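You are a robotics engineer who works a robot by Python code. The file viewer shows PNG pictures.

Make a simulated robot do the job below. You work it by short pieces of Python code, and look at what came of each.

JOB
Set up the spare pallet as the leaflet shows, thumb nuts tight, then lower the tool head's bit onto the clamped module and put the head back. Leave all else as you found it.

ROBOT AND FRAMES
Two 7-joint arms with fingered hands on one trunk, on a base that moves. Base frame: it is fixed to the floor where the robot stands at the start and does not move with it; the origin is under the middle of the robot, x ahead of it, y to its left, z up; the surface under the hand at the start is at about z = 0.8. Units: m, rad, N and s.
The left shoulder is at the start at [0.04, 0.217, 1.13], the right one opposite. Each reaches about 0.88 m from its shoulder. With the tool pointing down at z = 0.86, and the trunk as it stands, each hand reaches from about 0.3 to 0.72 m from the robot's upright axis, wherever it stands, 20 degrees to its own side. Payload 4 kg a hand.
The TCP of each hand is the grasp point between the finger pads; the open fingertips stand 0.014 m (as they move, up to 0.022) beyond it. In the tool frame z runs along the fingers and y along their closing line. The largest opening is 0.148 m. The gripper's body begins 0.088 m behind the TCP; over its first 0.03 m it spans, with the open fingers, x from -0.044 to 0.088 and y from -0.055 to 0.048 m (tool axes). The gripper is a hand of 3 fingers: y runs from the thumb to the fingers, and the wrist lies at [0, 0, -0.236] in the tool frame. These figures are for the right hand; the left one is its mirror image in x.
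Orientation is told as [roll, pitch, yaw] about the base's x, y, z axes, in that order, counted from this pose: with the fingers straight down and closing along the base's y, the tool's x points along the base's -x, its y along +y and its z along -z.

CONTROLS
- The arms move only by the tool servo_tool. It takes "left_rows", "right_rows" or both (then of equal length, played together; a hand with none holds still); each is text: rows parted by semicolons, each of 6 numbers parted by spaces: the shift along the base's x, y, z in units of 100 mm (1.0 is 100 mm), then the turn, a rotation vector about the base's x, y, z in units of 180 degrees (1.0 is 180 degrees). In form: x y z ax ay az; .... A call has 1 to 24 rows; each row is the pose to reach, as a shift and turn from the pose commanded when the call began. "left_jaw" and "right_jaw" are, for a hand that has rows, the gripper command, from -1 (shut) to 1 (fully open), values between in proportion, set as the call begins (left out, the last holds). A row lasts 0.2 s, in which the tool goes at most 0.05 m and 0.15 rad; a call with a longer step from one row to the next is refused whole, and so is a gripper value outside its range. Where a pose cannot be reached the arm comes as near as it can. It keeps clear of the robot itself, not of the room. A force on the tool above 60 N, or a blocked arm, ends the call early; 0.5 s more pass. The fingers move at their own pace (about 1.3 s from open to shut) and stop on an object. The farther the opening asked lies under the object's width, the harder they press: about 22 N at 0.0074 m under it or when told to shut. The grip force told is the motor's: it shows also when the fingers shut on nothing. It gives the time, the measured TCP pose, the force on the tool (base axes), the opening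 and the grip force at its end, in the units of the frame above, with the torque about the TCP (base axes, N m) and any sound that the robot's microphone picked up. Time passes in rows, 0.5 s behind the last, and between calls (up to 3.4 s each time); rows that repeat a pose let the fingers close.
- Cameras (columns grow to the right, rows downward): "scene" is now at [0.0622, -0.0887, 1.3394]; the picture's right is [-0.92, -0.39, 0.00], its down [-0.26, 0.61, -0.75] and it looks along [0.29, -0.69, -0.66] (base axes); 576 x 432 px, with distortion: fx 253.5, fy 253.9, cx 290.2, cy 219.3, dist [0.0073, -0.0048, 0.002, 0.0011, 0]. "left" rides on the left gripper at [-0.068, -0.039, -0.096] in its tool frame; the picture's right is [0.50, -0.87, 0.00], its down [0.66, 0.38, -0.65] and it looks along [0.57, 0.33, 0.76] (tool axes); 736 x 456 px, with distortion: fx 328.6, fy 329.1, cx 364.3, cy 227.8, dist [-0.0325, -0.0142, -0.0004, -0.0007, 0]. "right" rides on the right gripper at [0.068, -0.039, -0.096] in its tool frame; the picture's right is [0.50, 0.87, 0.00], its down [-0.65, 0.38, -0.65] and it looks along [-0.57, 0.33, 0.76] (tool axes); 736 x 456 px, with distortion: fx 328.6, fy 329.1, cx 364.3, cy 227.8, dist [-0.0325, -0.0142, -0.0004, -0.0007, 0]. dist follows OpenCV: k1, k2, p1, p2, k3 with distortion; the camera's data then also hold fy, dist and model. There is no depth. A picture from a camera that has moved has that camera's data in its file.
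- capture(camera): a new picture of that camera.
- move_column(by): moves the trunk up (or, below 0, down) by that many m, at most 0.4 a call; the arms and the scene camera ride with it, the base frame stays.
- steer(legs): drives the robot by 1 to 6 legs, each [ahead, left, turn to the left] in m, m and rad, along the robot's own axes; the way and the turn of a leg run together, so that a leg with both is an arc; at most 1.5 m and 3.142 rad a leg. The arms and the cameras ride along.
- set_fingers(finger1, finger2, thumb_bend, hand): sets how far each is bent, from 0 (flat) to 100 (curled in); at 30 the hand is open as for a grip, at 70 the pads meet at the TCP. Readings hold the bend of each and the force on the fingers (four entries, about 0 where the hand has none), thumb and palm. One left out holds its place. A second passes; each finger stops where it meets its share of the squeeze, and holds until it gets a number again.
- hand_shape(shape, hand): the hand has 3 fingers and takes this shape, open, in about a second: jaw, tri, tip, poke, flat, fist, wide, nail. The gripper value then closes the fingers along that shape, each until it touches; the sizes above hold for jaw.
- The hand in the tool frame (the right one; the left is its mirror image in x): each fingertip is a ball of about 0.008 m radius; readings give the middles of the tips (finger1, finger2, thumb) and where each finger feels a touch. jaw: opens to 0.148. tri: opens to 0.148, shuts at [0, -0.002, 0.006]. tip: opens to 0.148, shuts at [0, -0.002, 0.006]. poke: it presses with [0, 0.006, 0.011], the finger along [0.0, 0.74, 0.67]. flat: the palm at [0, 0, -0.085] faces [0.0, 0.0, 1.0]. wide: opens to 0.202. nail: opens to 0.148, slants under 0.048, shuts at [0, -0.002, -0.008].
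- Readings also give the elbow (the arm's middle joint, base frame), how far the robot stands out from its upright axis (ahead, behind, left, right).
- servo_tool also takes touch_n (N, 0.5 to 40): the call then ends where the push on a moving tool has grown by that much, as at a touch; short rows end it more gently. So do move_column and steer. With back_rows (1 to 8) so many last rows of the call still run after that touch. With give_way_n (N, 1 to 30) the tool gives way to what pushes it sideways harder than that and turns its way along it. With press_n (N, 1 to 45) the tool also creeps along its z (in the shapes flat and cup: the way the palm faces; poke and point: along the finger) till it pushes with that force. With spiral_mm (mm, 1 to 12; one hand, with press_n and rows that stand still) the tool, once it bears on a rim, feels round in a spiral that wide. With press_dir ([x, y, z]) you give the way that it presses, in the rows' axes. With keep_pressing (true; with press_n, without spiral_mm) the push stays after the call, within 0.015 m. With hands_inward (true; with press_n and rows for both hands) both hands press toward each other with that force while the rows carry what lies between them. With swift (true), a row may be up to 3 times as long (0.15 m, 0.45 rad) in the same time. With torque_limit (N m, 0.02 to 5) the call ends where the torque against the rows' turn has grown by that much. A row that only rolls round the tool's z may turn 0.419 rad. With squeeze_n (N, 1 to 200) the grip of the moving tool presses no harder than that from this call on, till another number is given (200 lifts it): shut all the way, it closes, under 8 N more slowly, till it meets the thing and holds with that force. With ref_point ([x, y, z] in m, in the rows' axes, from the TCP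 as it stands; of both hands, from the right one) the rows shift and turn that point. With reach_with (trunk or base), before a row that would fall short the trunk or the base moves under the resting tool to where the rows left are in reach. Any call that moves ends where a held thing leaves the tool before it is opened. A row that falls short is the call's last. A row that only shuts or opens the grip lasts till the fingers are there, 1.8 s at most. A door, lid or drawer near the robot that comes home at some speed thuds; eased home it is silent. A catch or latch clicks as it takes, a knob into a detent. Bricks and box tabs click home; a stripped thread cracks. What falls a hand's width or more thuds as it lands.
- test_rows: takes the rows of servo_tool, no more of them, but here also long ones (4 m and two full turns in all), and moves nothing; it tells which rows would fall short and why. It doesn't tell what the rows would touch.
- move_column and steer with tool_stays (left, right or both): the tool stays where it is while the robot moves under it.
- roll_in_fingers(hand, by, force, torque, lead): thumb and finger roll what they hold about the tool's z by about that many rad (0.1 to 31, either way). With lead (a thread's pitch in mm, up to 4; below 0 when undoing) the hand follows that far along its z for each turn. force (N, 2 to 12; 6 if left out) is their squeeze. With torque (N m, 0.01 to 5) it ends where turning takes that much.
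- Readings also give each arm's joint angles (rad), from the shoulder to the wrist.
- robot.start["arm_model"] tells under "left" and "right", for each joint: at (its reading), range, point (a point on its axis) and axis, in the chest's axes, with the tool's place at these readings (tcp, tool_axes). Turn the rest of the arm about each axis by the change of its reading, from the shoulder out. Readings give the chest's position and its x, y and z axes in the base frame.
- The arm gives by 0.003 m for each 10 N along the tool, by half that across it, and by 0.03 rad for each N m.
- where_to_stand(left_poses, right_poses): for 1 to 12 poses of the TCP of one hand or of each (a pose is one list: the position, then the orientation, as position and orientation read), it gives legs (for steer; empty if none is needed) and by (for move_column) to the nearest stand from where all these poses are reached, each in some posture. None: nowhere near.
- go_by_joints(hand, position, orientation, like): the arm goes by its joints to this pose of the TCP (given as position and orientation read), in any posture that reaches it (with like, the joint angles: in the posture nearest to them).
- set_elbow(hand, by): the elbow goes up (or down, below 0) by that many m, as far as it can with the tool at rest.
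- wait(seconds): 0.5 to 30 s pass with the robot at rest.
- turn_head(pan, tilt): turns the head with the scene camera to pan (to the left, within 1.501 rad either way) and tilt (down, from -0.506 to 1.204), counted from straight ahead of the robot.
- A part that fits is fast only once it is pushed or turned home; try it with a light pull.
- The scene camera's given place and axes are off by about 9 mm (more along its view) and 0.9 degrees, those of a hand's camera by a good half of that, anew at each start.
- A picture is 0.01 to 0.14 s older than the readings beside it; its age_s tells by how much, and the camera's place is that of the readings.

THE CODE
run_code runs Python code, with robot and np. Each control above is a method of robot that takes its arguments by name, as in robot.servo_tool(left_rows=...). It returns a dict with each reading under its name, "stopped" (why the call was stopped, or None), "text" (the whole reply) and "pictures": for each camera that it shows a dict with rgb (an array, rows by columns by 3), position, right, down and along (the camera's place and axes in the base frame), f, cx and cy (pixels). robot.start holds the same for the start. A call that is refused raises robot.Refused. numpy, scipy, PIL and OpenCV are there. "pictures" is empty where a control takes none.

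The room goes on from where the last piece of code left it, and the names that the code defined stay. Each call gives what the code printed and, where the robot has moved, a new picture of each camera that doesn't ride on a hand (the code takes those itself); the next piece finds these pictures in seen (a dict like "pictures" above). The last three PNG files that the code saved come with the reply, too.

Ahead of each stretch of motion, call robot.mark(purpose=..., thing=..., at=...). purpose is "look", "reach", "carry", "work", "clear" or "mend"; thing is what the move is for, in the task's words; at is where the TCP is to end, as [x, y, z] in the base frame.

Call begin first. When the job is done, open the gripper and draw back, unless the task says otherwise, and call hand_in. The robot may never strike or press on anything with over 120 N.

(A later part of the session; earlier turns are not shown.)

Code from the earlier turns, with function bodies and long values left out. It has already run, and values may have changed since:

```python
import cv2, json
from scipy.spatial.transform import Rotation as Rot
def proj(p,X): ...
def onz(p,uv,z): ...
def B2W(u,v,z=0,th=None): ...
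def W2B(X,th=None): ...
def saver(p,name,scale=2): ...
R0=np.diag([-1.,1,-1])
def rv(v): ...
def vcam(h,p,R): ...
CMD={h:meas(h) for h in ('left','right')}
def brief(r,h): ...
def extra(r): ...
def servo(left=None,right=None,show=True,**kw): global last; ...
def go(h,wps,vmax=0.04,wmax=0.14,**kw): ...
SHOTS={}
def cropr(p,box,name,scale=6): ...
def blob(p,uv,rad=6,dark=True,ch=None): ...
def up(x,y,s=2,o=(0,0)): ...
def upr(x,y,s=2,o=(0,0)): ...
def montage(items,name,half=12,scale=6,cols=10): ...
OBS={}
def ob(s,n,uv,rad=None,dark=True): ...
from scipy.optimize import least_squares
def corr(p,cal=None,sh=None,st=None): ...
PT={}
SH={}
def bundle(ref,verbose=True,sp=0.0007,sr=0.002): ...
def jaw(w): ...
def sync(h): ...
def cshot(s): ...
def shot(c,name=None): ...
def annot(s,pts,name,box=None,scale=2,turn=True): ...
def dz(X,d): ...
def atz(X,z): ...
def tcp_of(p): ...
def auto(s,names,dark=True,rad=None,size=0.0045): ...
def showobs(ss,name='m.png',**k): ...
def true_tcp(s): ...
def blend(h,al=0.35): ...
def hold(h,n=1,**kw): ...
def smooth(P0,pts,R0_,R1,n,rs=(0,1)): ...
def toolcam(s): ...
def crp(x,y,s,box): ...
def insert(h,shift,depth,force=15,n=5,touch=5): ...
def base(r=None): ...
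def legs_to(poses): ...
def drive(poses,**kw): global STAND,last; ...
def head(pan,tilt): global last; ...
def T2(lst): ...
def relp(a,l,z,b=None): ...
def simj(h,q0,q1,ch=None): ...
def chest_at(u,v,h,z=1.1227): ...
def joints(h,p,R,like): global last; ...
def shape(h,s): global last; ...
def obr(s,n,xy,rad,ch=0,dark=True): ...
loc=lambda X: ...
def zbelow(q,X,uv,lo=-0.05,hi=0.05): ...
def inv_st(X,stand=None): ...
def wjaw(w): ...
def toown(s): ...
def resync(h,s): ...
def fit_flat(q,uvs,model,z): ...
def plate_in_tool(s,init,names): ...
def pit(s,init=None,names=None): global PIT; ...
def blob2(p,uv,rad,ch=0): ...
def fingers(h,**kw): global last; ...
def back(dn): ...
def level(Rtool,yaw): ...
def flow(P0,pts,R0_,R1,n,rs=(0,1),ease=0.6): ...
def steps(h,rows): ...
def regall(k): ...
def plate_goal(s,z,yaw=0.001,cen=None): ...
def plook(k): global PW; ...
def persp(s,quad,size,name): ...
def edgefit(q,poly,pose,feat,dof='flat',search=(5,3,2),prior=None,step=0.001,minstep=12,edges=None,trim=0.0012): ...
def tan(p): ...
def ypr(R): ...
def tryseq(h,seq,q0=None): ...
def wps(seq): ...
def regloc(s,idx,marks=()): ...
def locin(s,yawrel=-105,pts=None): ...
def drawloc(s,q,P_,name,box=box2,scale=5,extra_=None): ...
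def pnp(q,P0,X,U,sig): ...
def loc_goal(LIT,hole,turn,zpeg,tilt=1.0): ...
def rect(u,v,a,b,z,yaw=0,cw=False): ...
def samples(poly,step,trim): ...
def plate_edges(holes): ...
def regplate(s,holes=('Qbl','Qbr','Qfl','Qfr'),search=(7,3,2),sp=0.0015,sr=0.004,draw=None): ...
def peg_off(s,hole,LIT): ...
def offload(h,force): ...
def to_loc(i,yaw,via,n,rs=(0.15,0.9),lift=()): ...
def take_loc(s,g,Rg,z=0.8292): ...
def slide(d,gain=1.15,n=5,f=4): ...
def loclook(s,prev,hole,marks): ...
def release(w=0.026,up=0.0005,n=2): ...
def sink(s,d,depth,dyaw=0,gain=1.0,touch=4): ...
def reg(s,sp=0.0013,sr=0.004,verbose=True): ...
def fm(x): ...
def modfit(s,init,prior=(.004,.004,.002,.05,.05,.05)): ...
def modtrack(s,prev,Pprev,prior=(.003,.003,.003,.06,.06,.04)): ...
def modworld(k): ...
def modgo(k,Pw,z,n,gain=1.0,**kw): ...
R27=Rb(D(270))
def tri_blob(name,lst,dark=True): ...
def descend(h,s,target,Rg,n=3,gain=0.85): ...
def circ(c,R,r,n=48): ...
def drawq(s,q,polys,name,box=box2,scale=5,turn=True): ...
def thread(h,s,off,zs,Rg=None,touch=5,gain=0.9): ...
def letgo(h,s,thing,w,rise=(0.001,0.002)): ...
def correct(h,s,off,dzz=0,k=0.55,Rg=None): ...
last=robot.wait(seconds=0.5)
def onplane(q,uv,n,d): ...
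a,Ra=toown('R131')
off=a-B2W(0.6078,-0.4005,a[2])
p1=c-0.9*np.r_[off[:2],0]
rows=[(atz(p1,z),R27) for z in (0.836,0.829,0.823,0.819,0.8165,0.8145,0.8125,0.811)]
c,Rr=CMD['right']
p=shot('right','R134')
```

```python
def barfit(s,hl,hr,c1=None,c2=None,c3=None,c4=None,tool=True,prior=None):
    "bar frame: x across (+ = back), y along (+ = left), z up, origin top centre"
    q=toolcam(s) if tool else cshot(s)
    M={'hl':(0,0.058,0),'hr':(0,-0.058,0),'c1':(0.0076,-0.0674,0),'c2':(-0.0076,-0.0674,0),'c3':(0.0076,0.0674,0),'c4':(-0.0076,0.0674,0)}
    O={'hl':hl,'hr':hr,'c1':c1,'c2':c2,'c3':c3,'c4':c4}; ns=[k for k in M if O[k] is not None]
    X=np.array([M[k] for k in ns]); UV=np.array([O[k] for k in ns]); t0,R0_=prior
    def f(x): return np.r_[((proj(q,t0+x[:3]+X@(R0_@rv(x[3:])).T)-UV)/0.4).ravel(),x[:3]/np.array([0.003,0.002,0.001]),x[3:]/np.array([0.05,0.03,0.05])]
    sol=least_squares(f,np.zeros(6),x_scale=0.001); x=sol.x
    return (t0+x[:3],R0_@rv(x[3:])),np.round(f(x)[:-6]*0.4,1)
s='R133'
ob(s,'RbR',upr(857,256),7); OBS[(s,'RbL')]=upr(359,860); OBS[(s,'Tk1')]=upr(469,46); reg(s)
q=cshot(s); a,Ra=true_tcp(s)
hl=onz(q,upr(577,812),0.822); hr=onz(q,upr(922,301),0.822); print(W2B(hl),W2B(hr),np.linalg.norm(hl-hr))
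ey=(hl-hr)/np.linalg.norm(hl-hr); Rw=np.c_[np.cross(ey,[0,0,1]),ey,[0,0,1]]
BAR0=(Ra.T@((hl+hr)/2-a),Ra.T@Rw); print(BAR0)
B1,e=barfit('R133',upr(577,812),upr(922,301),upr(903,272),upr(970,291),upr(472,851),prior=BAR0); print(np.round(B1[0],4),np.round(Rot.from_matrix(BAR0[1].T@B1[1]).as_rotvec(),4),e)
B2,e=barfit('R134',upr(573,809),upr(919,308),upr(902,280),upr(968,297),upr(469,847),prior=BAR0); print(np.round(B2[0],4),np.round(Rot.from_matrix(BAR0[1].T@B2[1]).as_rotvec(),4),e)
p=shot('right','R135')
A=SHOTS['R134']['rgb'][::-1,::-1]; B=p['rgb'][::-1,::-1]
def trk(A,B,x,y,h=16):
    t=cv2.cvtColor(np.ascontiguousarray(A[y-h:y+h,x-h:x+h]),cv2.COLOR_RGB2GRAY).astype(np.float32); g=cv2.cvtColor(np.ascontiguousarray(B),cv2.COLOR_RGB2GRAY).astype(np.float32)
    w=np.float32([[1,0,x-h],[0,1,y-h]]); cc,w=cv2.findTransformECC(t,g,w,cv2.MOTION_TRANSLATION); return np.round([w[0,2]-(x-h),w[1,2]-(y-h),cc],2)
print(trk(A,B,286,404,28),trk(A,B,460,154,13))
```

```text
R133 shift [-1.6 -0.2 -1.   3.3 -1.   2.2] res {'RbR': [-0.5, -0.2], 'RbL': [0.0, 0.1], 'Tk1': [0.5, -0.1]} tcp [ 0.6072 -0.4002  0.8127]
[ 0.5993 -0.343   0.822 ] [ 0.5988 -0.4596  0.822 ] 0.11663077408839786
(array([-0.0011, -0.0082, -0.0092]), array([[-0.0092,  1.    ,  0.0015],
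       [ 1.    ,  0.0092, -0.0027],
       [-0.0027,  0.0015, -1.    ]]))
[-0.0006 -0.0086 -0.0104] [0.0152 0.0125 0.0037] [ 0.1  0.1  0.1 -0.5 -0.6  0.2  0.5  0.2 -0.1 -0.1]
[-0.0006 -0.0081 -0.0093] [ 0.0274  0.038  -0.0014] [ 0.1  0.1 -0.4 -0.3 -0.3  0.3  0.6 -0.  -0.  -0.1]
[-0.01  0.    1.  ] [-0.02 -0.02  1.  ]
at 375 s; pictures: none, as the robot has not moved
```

```python
s='R134'
ob(s,'RbR',upr(850,288),7); OBS[(s,'RbL')]=upr(392,865); OBS[(s,'Tk1')]=upr(475,69); reg(s)
a,Ra=true_tcp(s); print('bar now',W2B(a+Ra@B2[0]),ypr(Ra@B2[1]),'tool',ypr(Ra@R0))
SC=(PT['s1']+PT['s2'])/2
def bartarget(B,ztop,Rtool):
    "turn the tool so that the bar's long axis lies along the studs"
    ey=Rtool@B[1][:,1]; d=PT['s1']-PT['s2']; d/=np.linalg.norm(d); w=np.cross(ey,d); Rg=rv(w)@Rtool
    return atz(SC,ztop)-Rg@B[0],Rg
tgt,Rg=bartarget(B2,0.895,R27); print(W2B(tgt),ypr(Rg@R0))
resync('right',s); c,Rr=CMD['right']
rows=flow(c,[dz(c,0.02)+B2W(0.001,0.002,0),B2W(0.612,-0.365,0.880),B2W(0.622,-0.30,0.898),B2W(0.633,-0.21,0.897),tgt],Rr,Rg,16,ease=0.9)
print(steps('right',rows))
r=servo(right=rows+[rows[-1]]*2,squeeze_n=7)
print(last['right_fingertips'],last.get('right_touch'))
p=shot('right','R136'); saver(p,'a.png',2)
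p=shot('left','L136'); cropr(p,(380,0,580,150),'b.png',6)
```

```text
R134 shift [-1.7 -0.   0.3  2.1 -0.3  3. ] res {'RbR': [-0.6, -0.1], 'RbL': [0.1, 0.1], 'Tk1': [0.5, -0.1]} tcp [ 0.6061 -0.3995  0.8234]
bar now [ 0.5979 -0.4002  0.8327] [ 0.0283  0.0372 -0.0055] tool [-0.0019  0.0024 -1.5663]
[ 0.6368 -0.1646  0.8857] [-0.0001 -0.0259 -1.5589]
(np.float64(0.025342440231251127), np.float64(0.0020242955745123506))
right B=[ 0.639  -0.1639  0.8872] rpy=[ 0.01  -0.026 -1.563] F=[-0.   0.1 -0.4] M=[-0.   -0.02  0.02] w=0.0128 g=7.0 ff=[7.1, 4.7, 0.1, 0.1, 9.4, 0.0] q=[ 1.81  0.19 -1.89  1.71 -1.84  1.54 -2.15]
  t=378.9 stopped=None right joints allow a turn about the tool's z of: [5.76, -0.873]
[[0.0064, 0.0048, -0.0076], [-0.0079, 0.0059, -0.0088], [0.0008, -0.022, -0.0078]] [[0.0029, -0.0005, -0.0052], [-0.0053, 0.0006, -0.0067], [0.0004, -0.0173, -0.0063]]
at 379 s; pictures: scene, a.png, b.png
```

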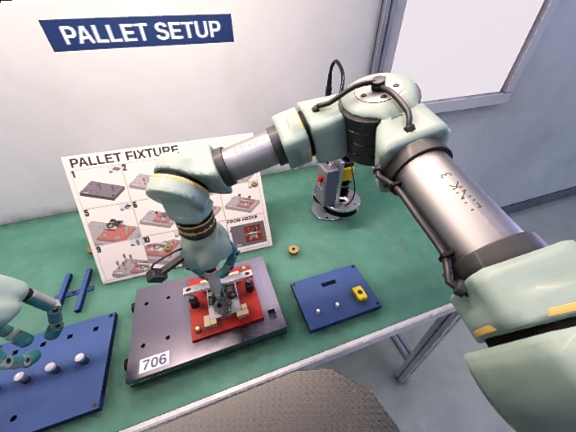

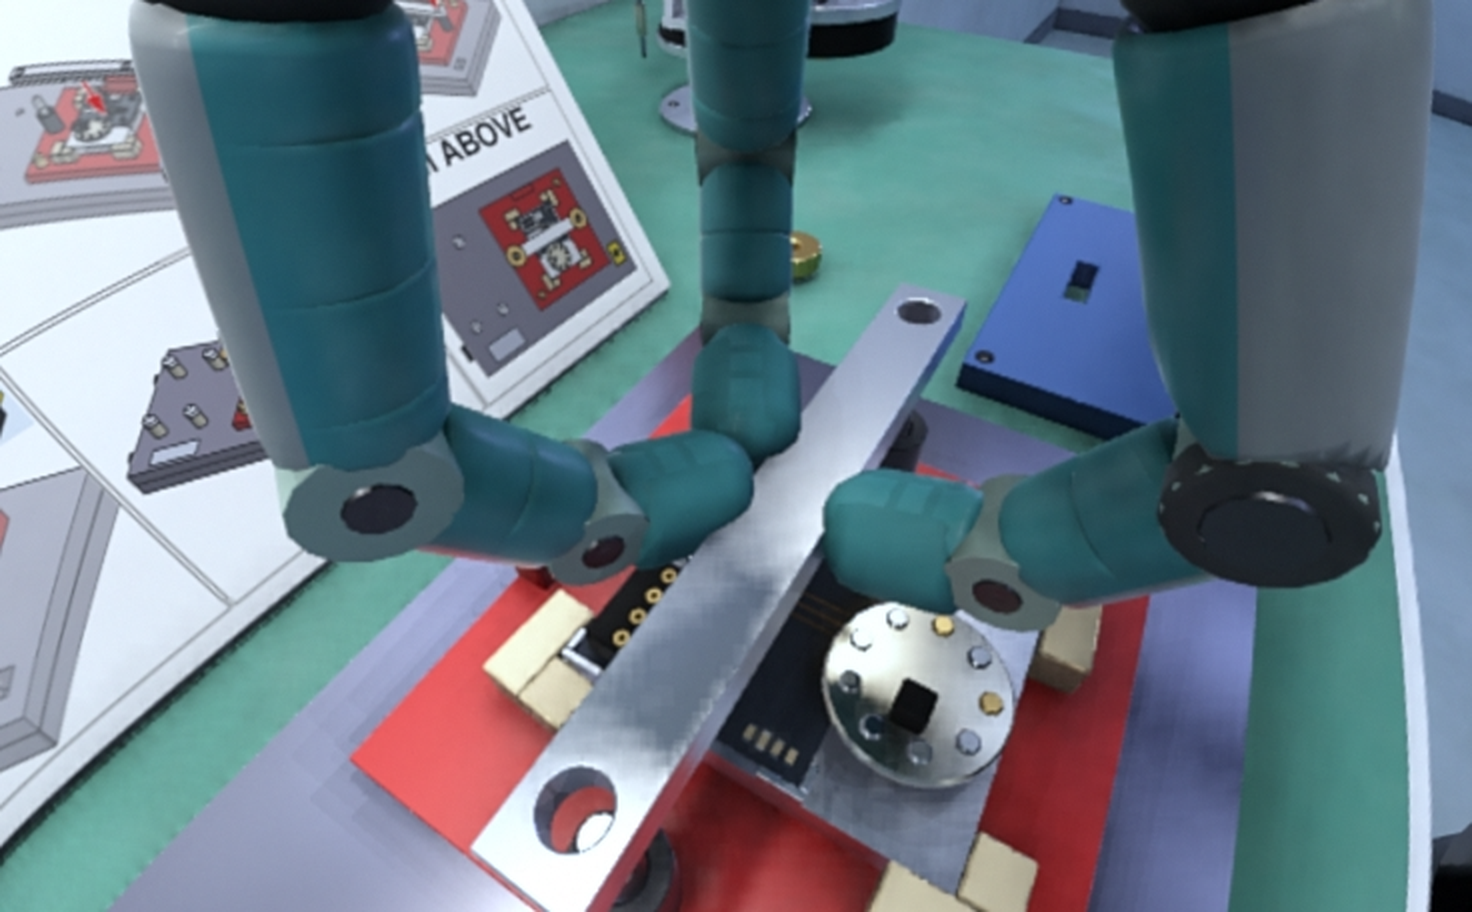

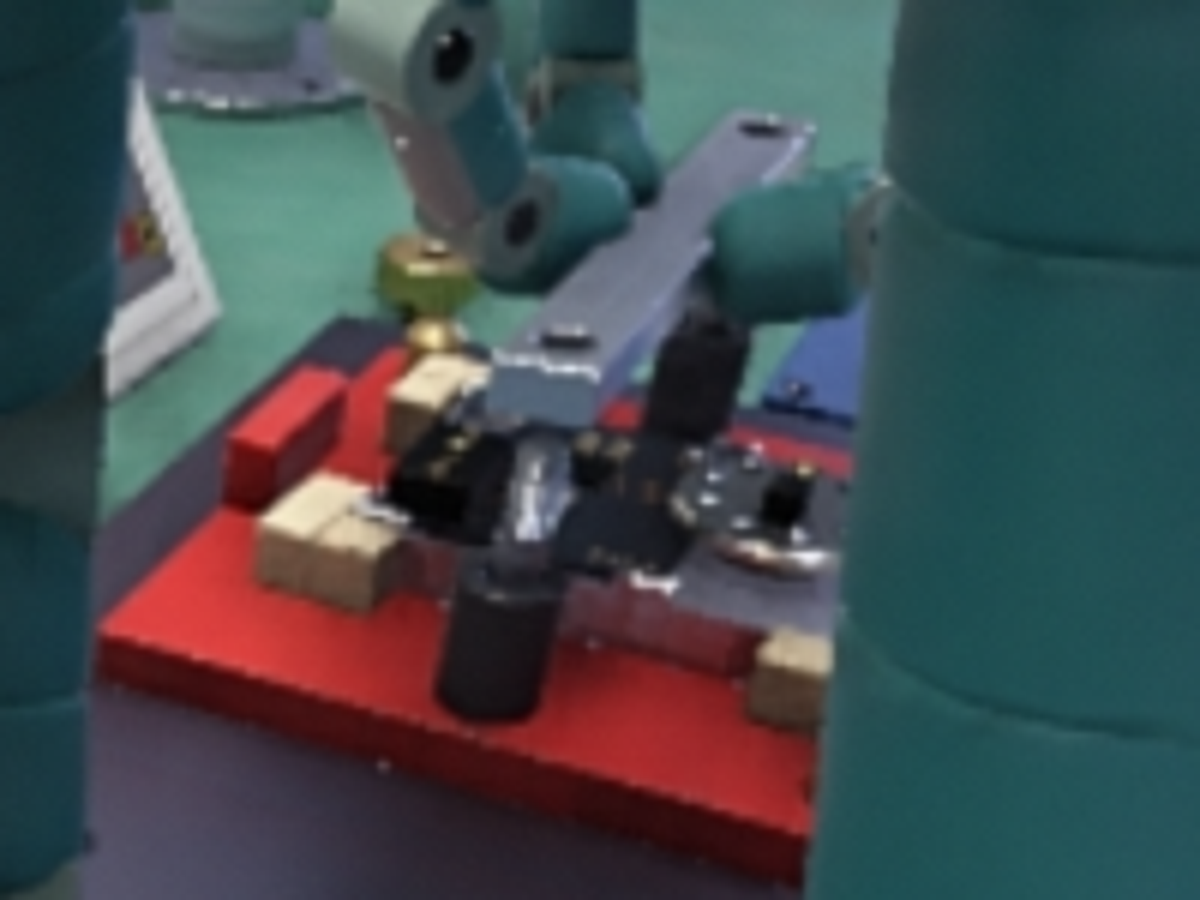

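```python
s='R136'
ob(s,'RbR',upr(1066,200),5); ob(s,'RbL',upr(985,357),7)
reg(s); regplate(s,holes=(),draw='a.png')
a,Ra=true_tcp(s); print(W2B(a),ypr(Ra@R0))
B3,e=barfit(s,upr(575,810),upr(919,310),upr(901,283),upr(967,298),upr(474,851),prior=B2); print(np.round(B3[0],4),np.round(Rot.from_matrix(BAR0[1].T@B3[1]).as_rotvec(),4),e)
def barw(s,B):
    a,Ra=true_tcp(s); t,R=a+Ra@B[0],Ra@B[1]
    hl=t+R@[0,0.058,-0.008]; hr=t+R@[0,-0.058,-0.008]
    print('bar',W2B(t),ypr(R),'offL',np.round(W2B(hl-PT['s1'])*1000,1),'offR',np.round(W2B(hr-PT['s2'])*1000,1)); return t,R
t,R=barw(s,B3)
def bardraw(t,R):
    o=np.array([[0.0076,0.0674,0],[0.0076,-0.0674,0],[-0.0076,-0.0674,0],[-0.0076,0.0674,0],[0.0076,0.0674,0]])
    d={'top':t+o@R.T,'bot':t+(o-[0,0,0.008])@R.T,'hl':circ(t+R@[0,0.058,0],R,0.0047),'hr':circ(t+R@[0,-0.058,0],R,0.0047),'hlb':circ(t+R@[0,0.058,-0.008],R,0.0047)}
    for k in ('s1','s2'):
        d[k]=circ(PT[k],np.eye(3),0.003); d[k+'b']=circ(atz(PT[k],0.859),np.eye(3),0.009)
    return d
annot(s,bardraw(t,R),'b.png',(220,130,500,456),4)
SH['L136']=SH['L122'].copy(); regplate('L136',holes=())
annot('L136',bardraw(t,R),'c.png',(430,0,540,130),10)
```

```text
R136 shift [-2.6 -1.3  1.2  2.8  0.4 -1.9] res {'RbR': [0.2, -0.7], 'RbL': [-0.4, 0.7]} tcp [ 0.6377 -0.1659  0.8874]
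R136 shift [-2.5  0.1  1.   1.7  0.3 -1.8] edges [67] of 67 med 0.19 {'RbR': [0.3, -0.2], 'RbL': [-0.4, 1.8]}
[ 0.6372 -0.1645  0.8872] [ 0.0077 -0.0228 -1.5633]
[-0.0007 -0.0083 -0.0088] [0.028  0.0842 0.002 ] [-0.3 -0.4 -0.1 -0.3 -0.3  0.2  0.4  0.2  0.3  0.4]
bar [ 0.6289 -0.165   0.896 ] [ 0.0039  0.0736 -0.0004] offL [-0.3  0.1  8.2] offR [-0.5  0.   7.8]
L136 shift [-0.5 -0.7 -0.1  3.6 -1.1  0.2] edges [75] of 76 med 0.14
at 379 s; pictures: a.png, b.png, c.png
```

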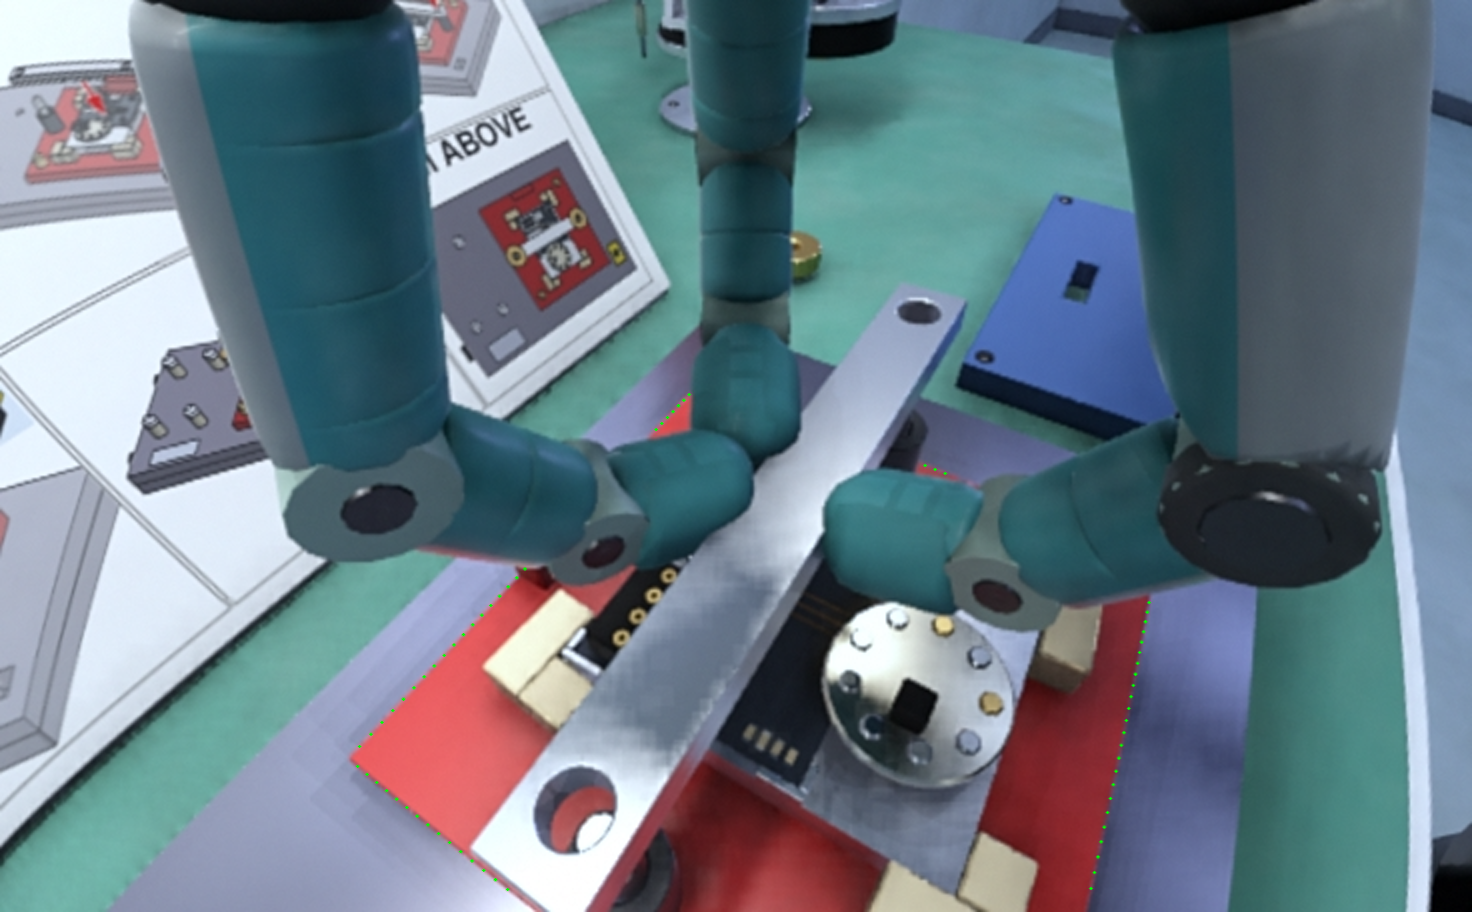

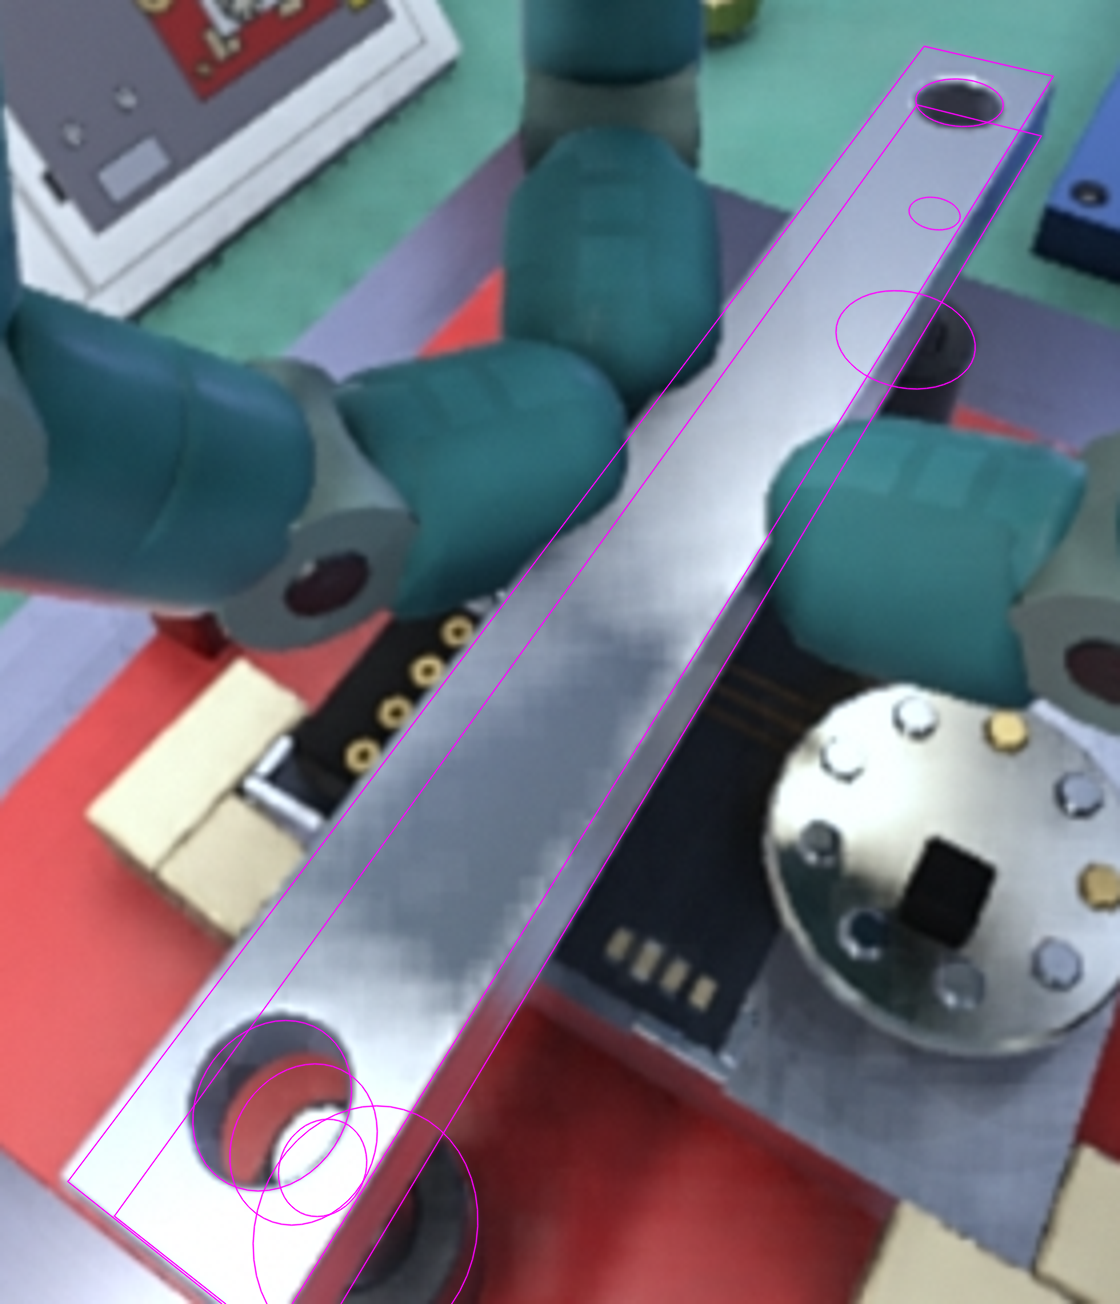

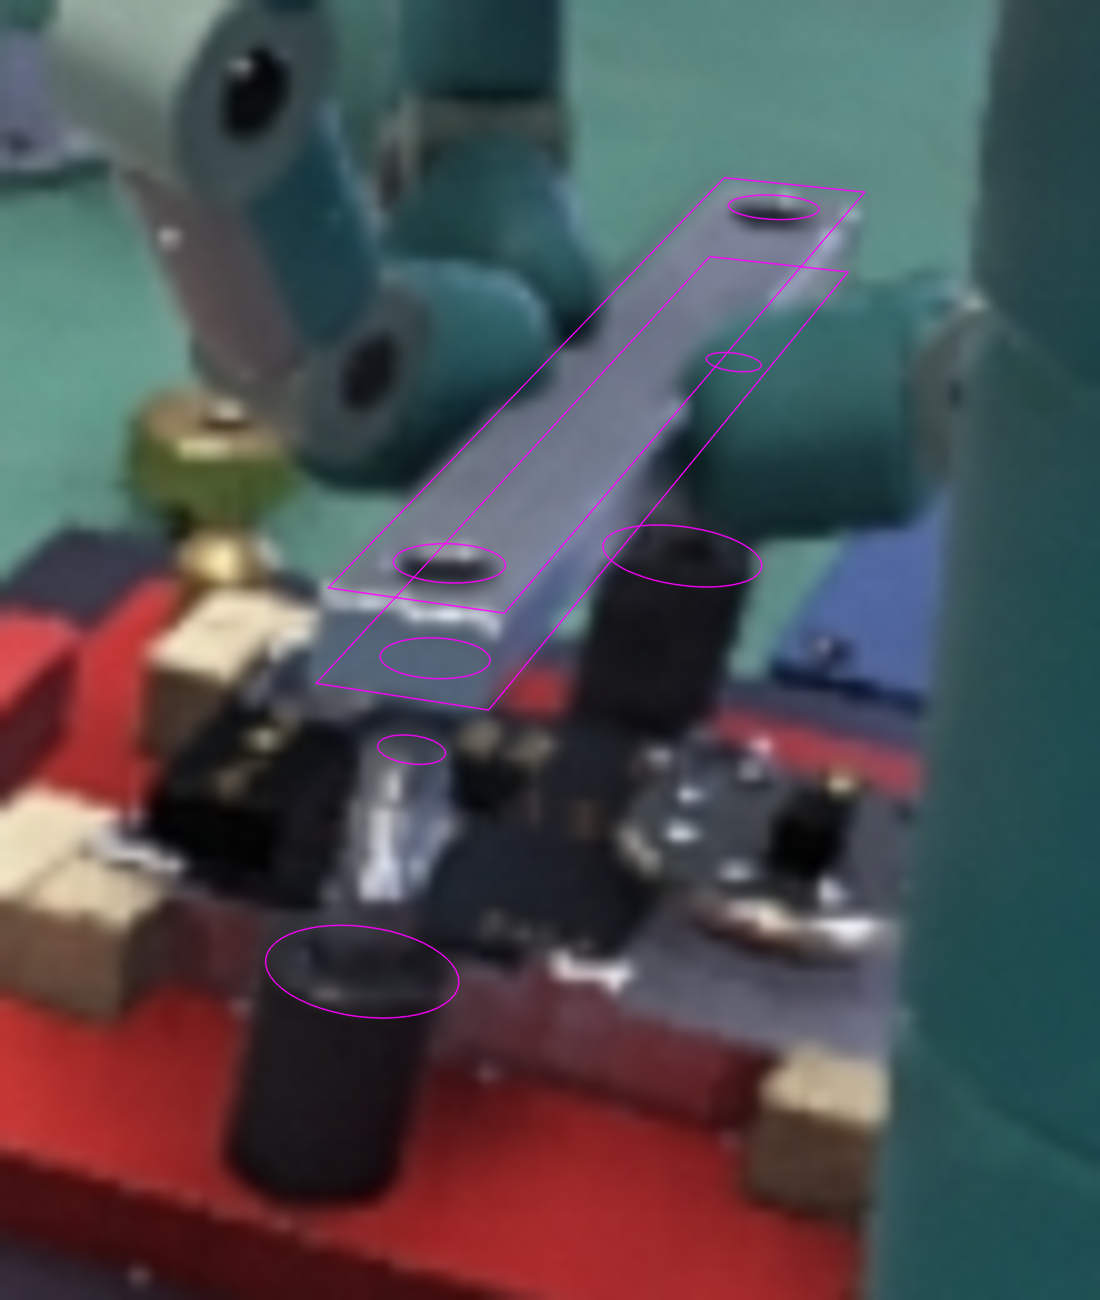

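```python
resync('right','R136'); c,Rr=CMD['right']; p1=c+B2W(0.0003,0,0)
r=servo(right=[(dz(p1,-z),Rr) for z in (0.003,0.006,0.008,0.010,0.012,0.0145)],touch_n=2.5)
print(last['right_fingertips'],last.get('right_touch'))
p=shot('right','R137'); saver(p,'a.png',2)
p=shot('left','L137'); cropr(p,(380,0,580,150),'b.png',6)
```

```text
right B=[ 0.639  -0.1644  0.8731] rpy=[ 0.01  -0.026 -1.563] F=[-0.3  0.3 -0.1] M=[-0.03  0.02 -0.01] w=0.0131 g=6.9 ff=[7.1, 4.5, 0.0, 0.0, 9.5, 0.0] q=[ 1.78  0.19 -1.91  1.71 -1.86  1.52 -2.13]
  t=380.6 stopped=None right joints allow a turn about the tool's z of: [5.76, -0.873]
[[0.0049, 0.005, -0.0077], [-0.0082, 0.0061, -0.0102], [0.0008, -0.022, -0.0078]] [[0.0041, 0.0004, -0.0048], [-0.0051, -0.0003, -0.0051], [0.0001, -0.0168, -0.0068]]
at 381 s; pictures: scene, a.png, b.png
```

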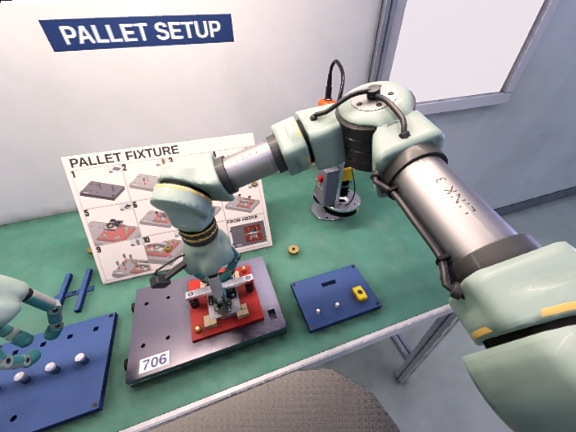

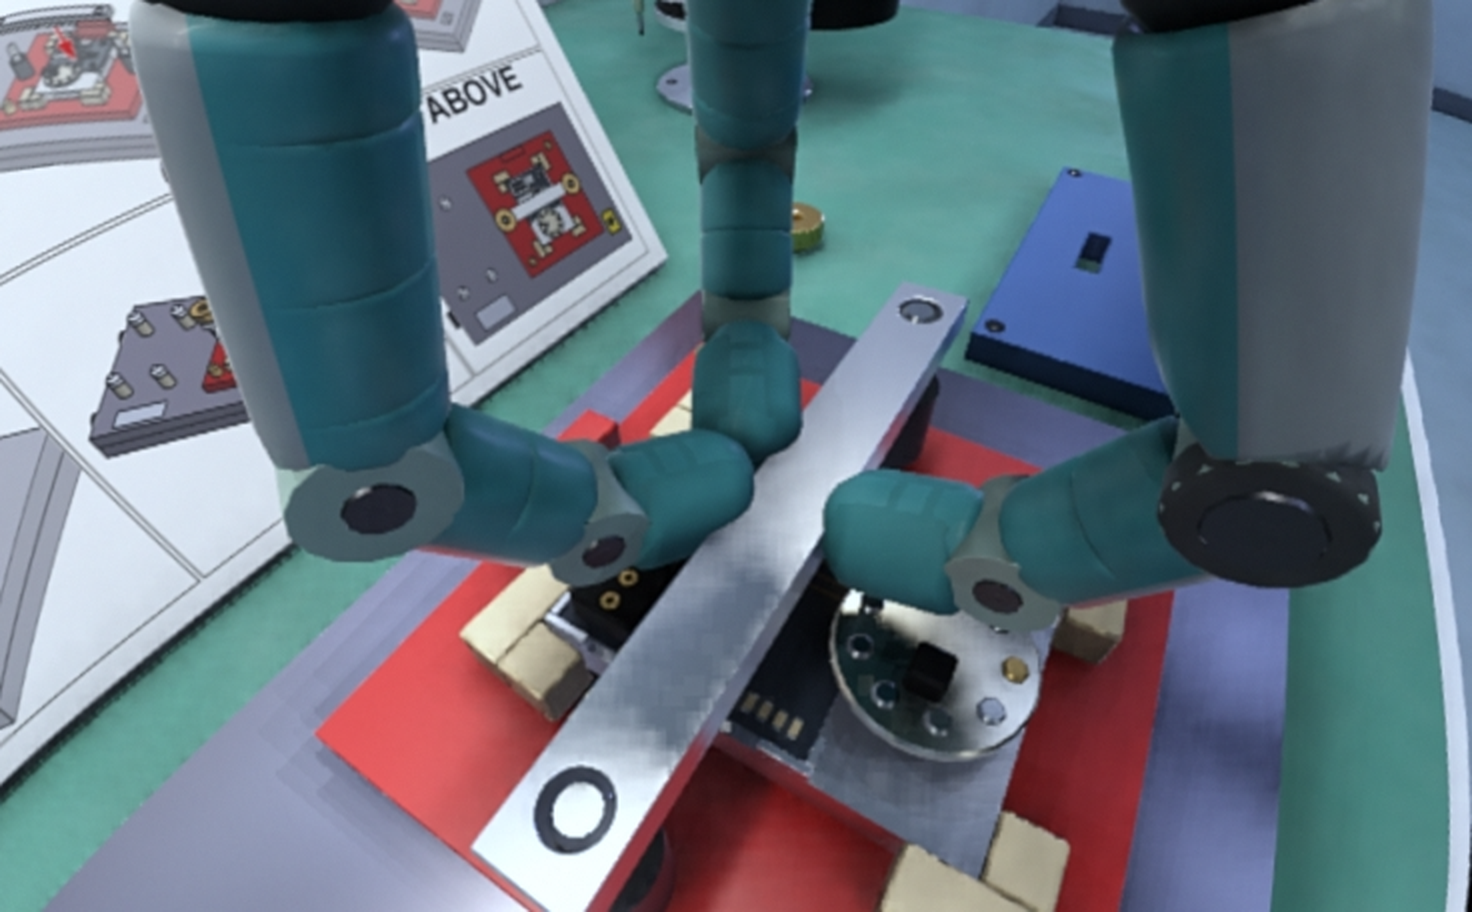

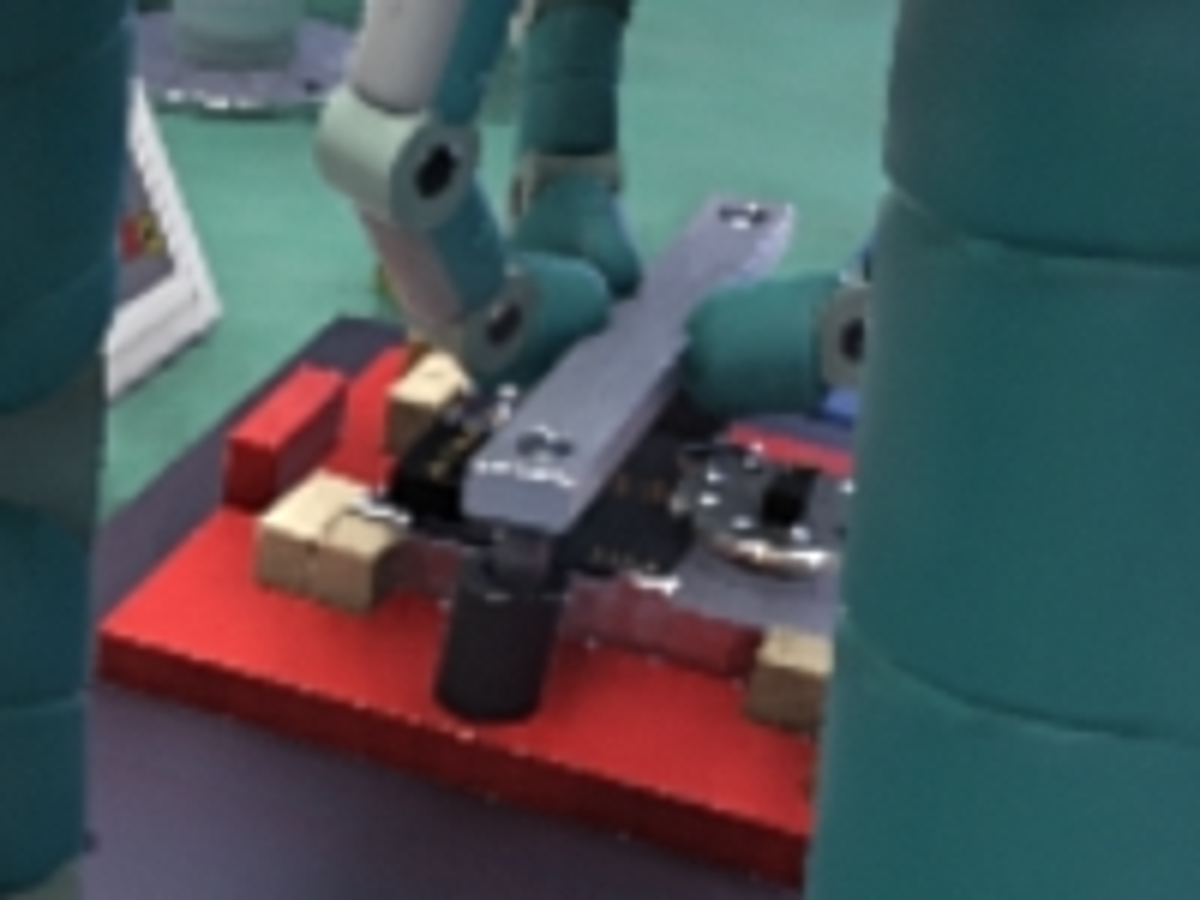

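```python
c,Rr=CMD['right']
r=servo(right=[(dz(c,-z),Rr) for z in (0.004,0.007,0.009,0.011,0.013,0.0145)],touch_n=2.0)
print(last['right_fingertips'],last.get('right_touch'))
p=shot('right','R138'); saver(p,'a.png',2)
p=shot('left','L138'); cropr(p,(380,0,580,150),'b.png',6)
```

```text
right B=[ 0.6396 -0.164   0.8598] rpy=[ 0.01  -0.026 -1.563] F=[-0.1 -1.  -0.2] M=[ 0.   -0.01  0.06] w=0.0130 g=6.7 ff=[7.3, 4.7, 0.0, 0.0, 10.3, 0.1] q=[ 1.76  0.18 -1.92  1.7  -1.87  1.5  -2.12]
  t=382.5 stopped=stopped in row 6 (right hand): the force on the tool changed by as much as was asked; the commanded pose now lies on the row's line, as far along as the tool got right joints allow a turn about the tool's z of: [5.585, -0.873] | stopped in row 6 (right hand): the force on the tool changed by as much as was asked; the commanded pose now lies on the row's line, as far along as the tool got
[[0.0049, 0.005, -0.0077], [-0.0089, 0.0053, -0.0089], [0.0008, -0.022, -0.0078]] [[0.0031, 0.0002, -0.0055], [-0.0057, -0.0005, -0.0051], [-0.0005, -0.0168, -0.0066]]
at 382 s; pictures: scene, a.png, b.png
```

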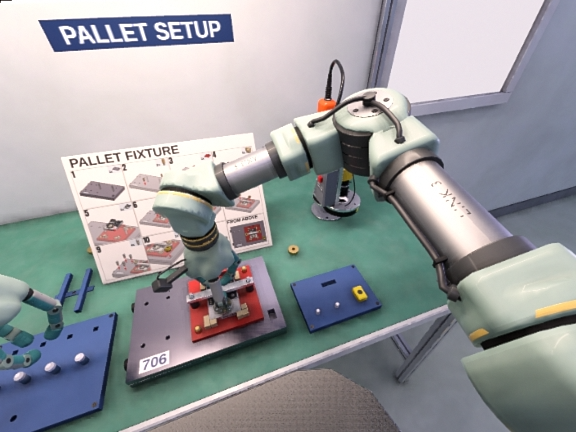

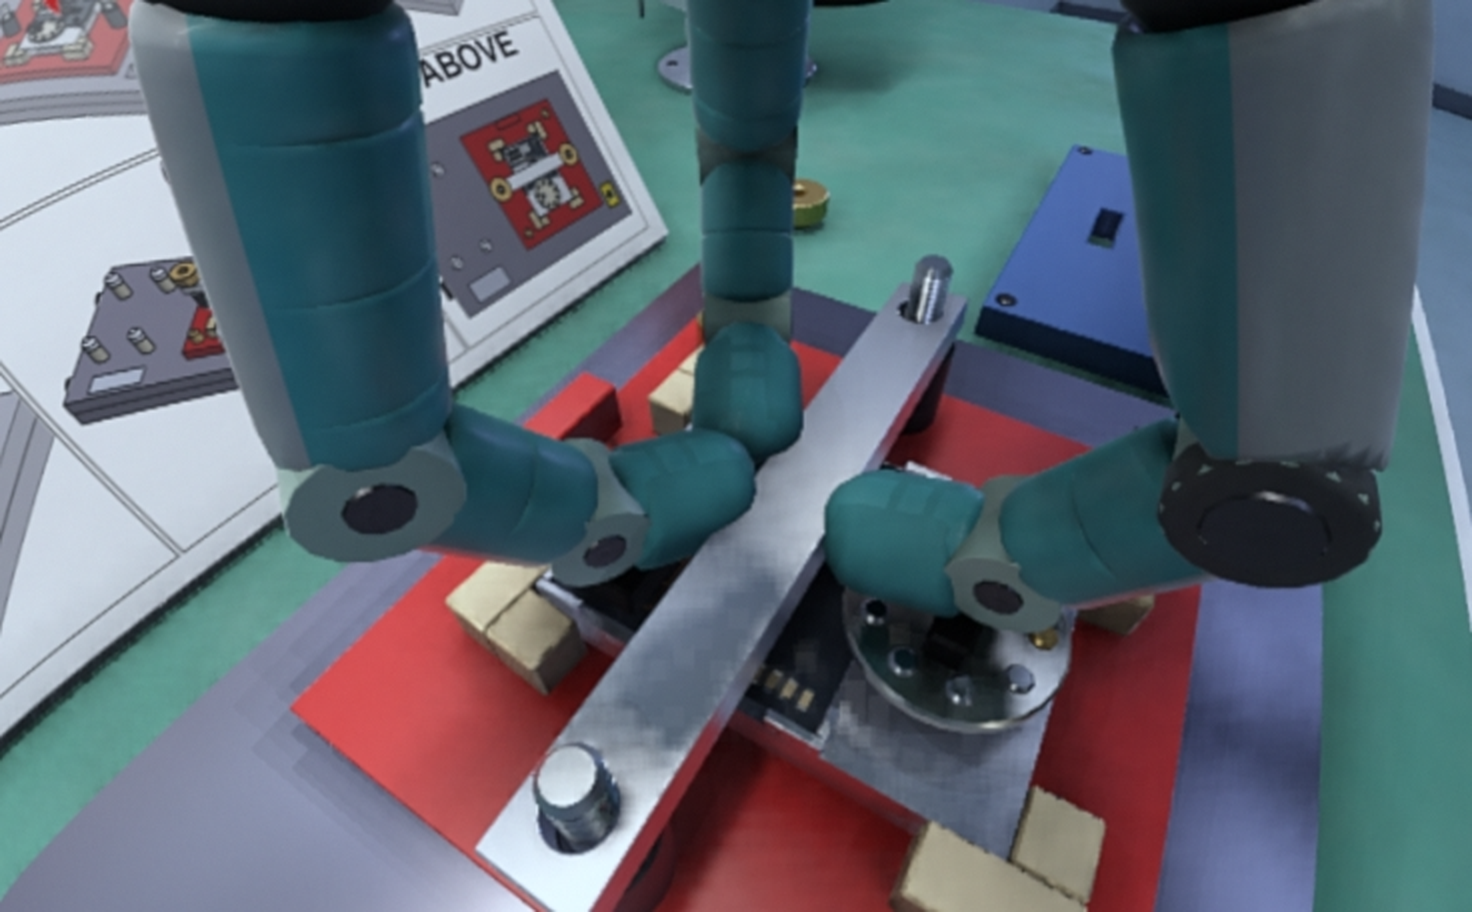

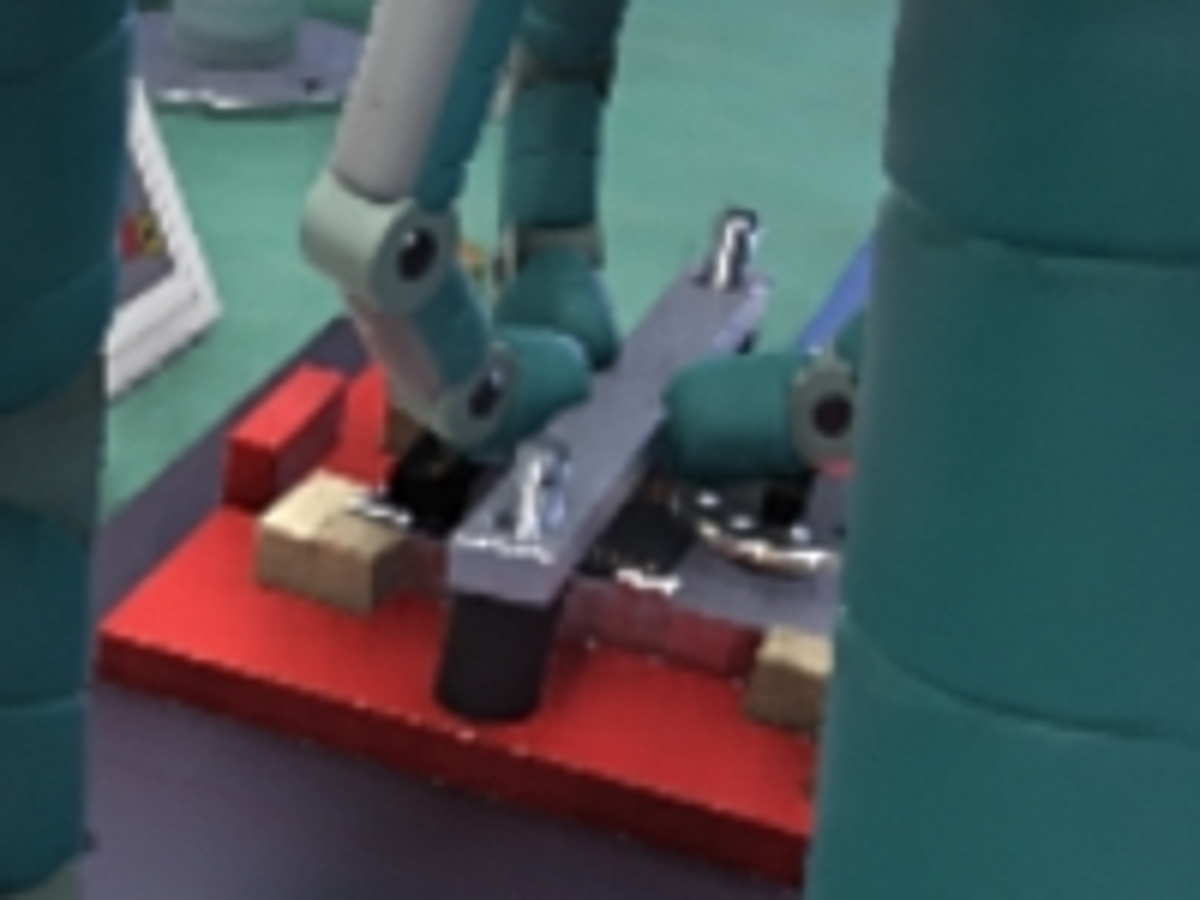

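```python
cropr(SHOTS['R133'],(40,165,140,250),'a.png',12); cropr(SHOTS['R117'],(10,185,110,270),'b.png',12); cropr(SHOTS['R124'],(385,45,445,95),'c.png',18)
for s in ['R117','R133','R134','R124','R123']: print(s,s in SH, np.round(W2B(cshot(s)['position']),3))
```

```text
R117 False [ 0.532 -0.347  0.932]
R133 True [ 0.573 -0.337  0.908]
R134 True [ 0.571 -0.336  0.919]
R124 False [ 0.595 -0.044  0.955]
R123 True [ 0.594 -0.045  0.956]
at 382 s; pictures: a.png, b.png, c.png
```

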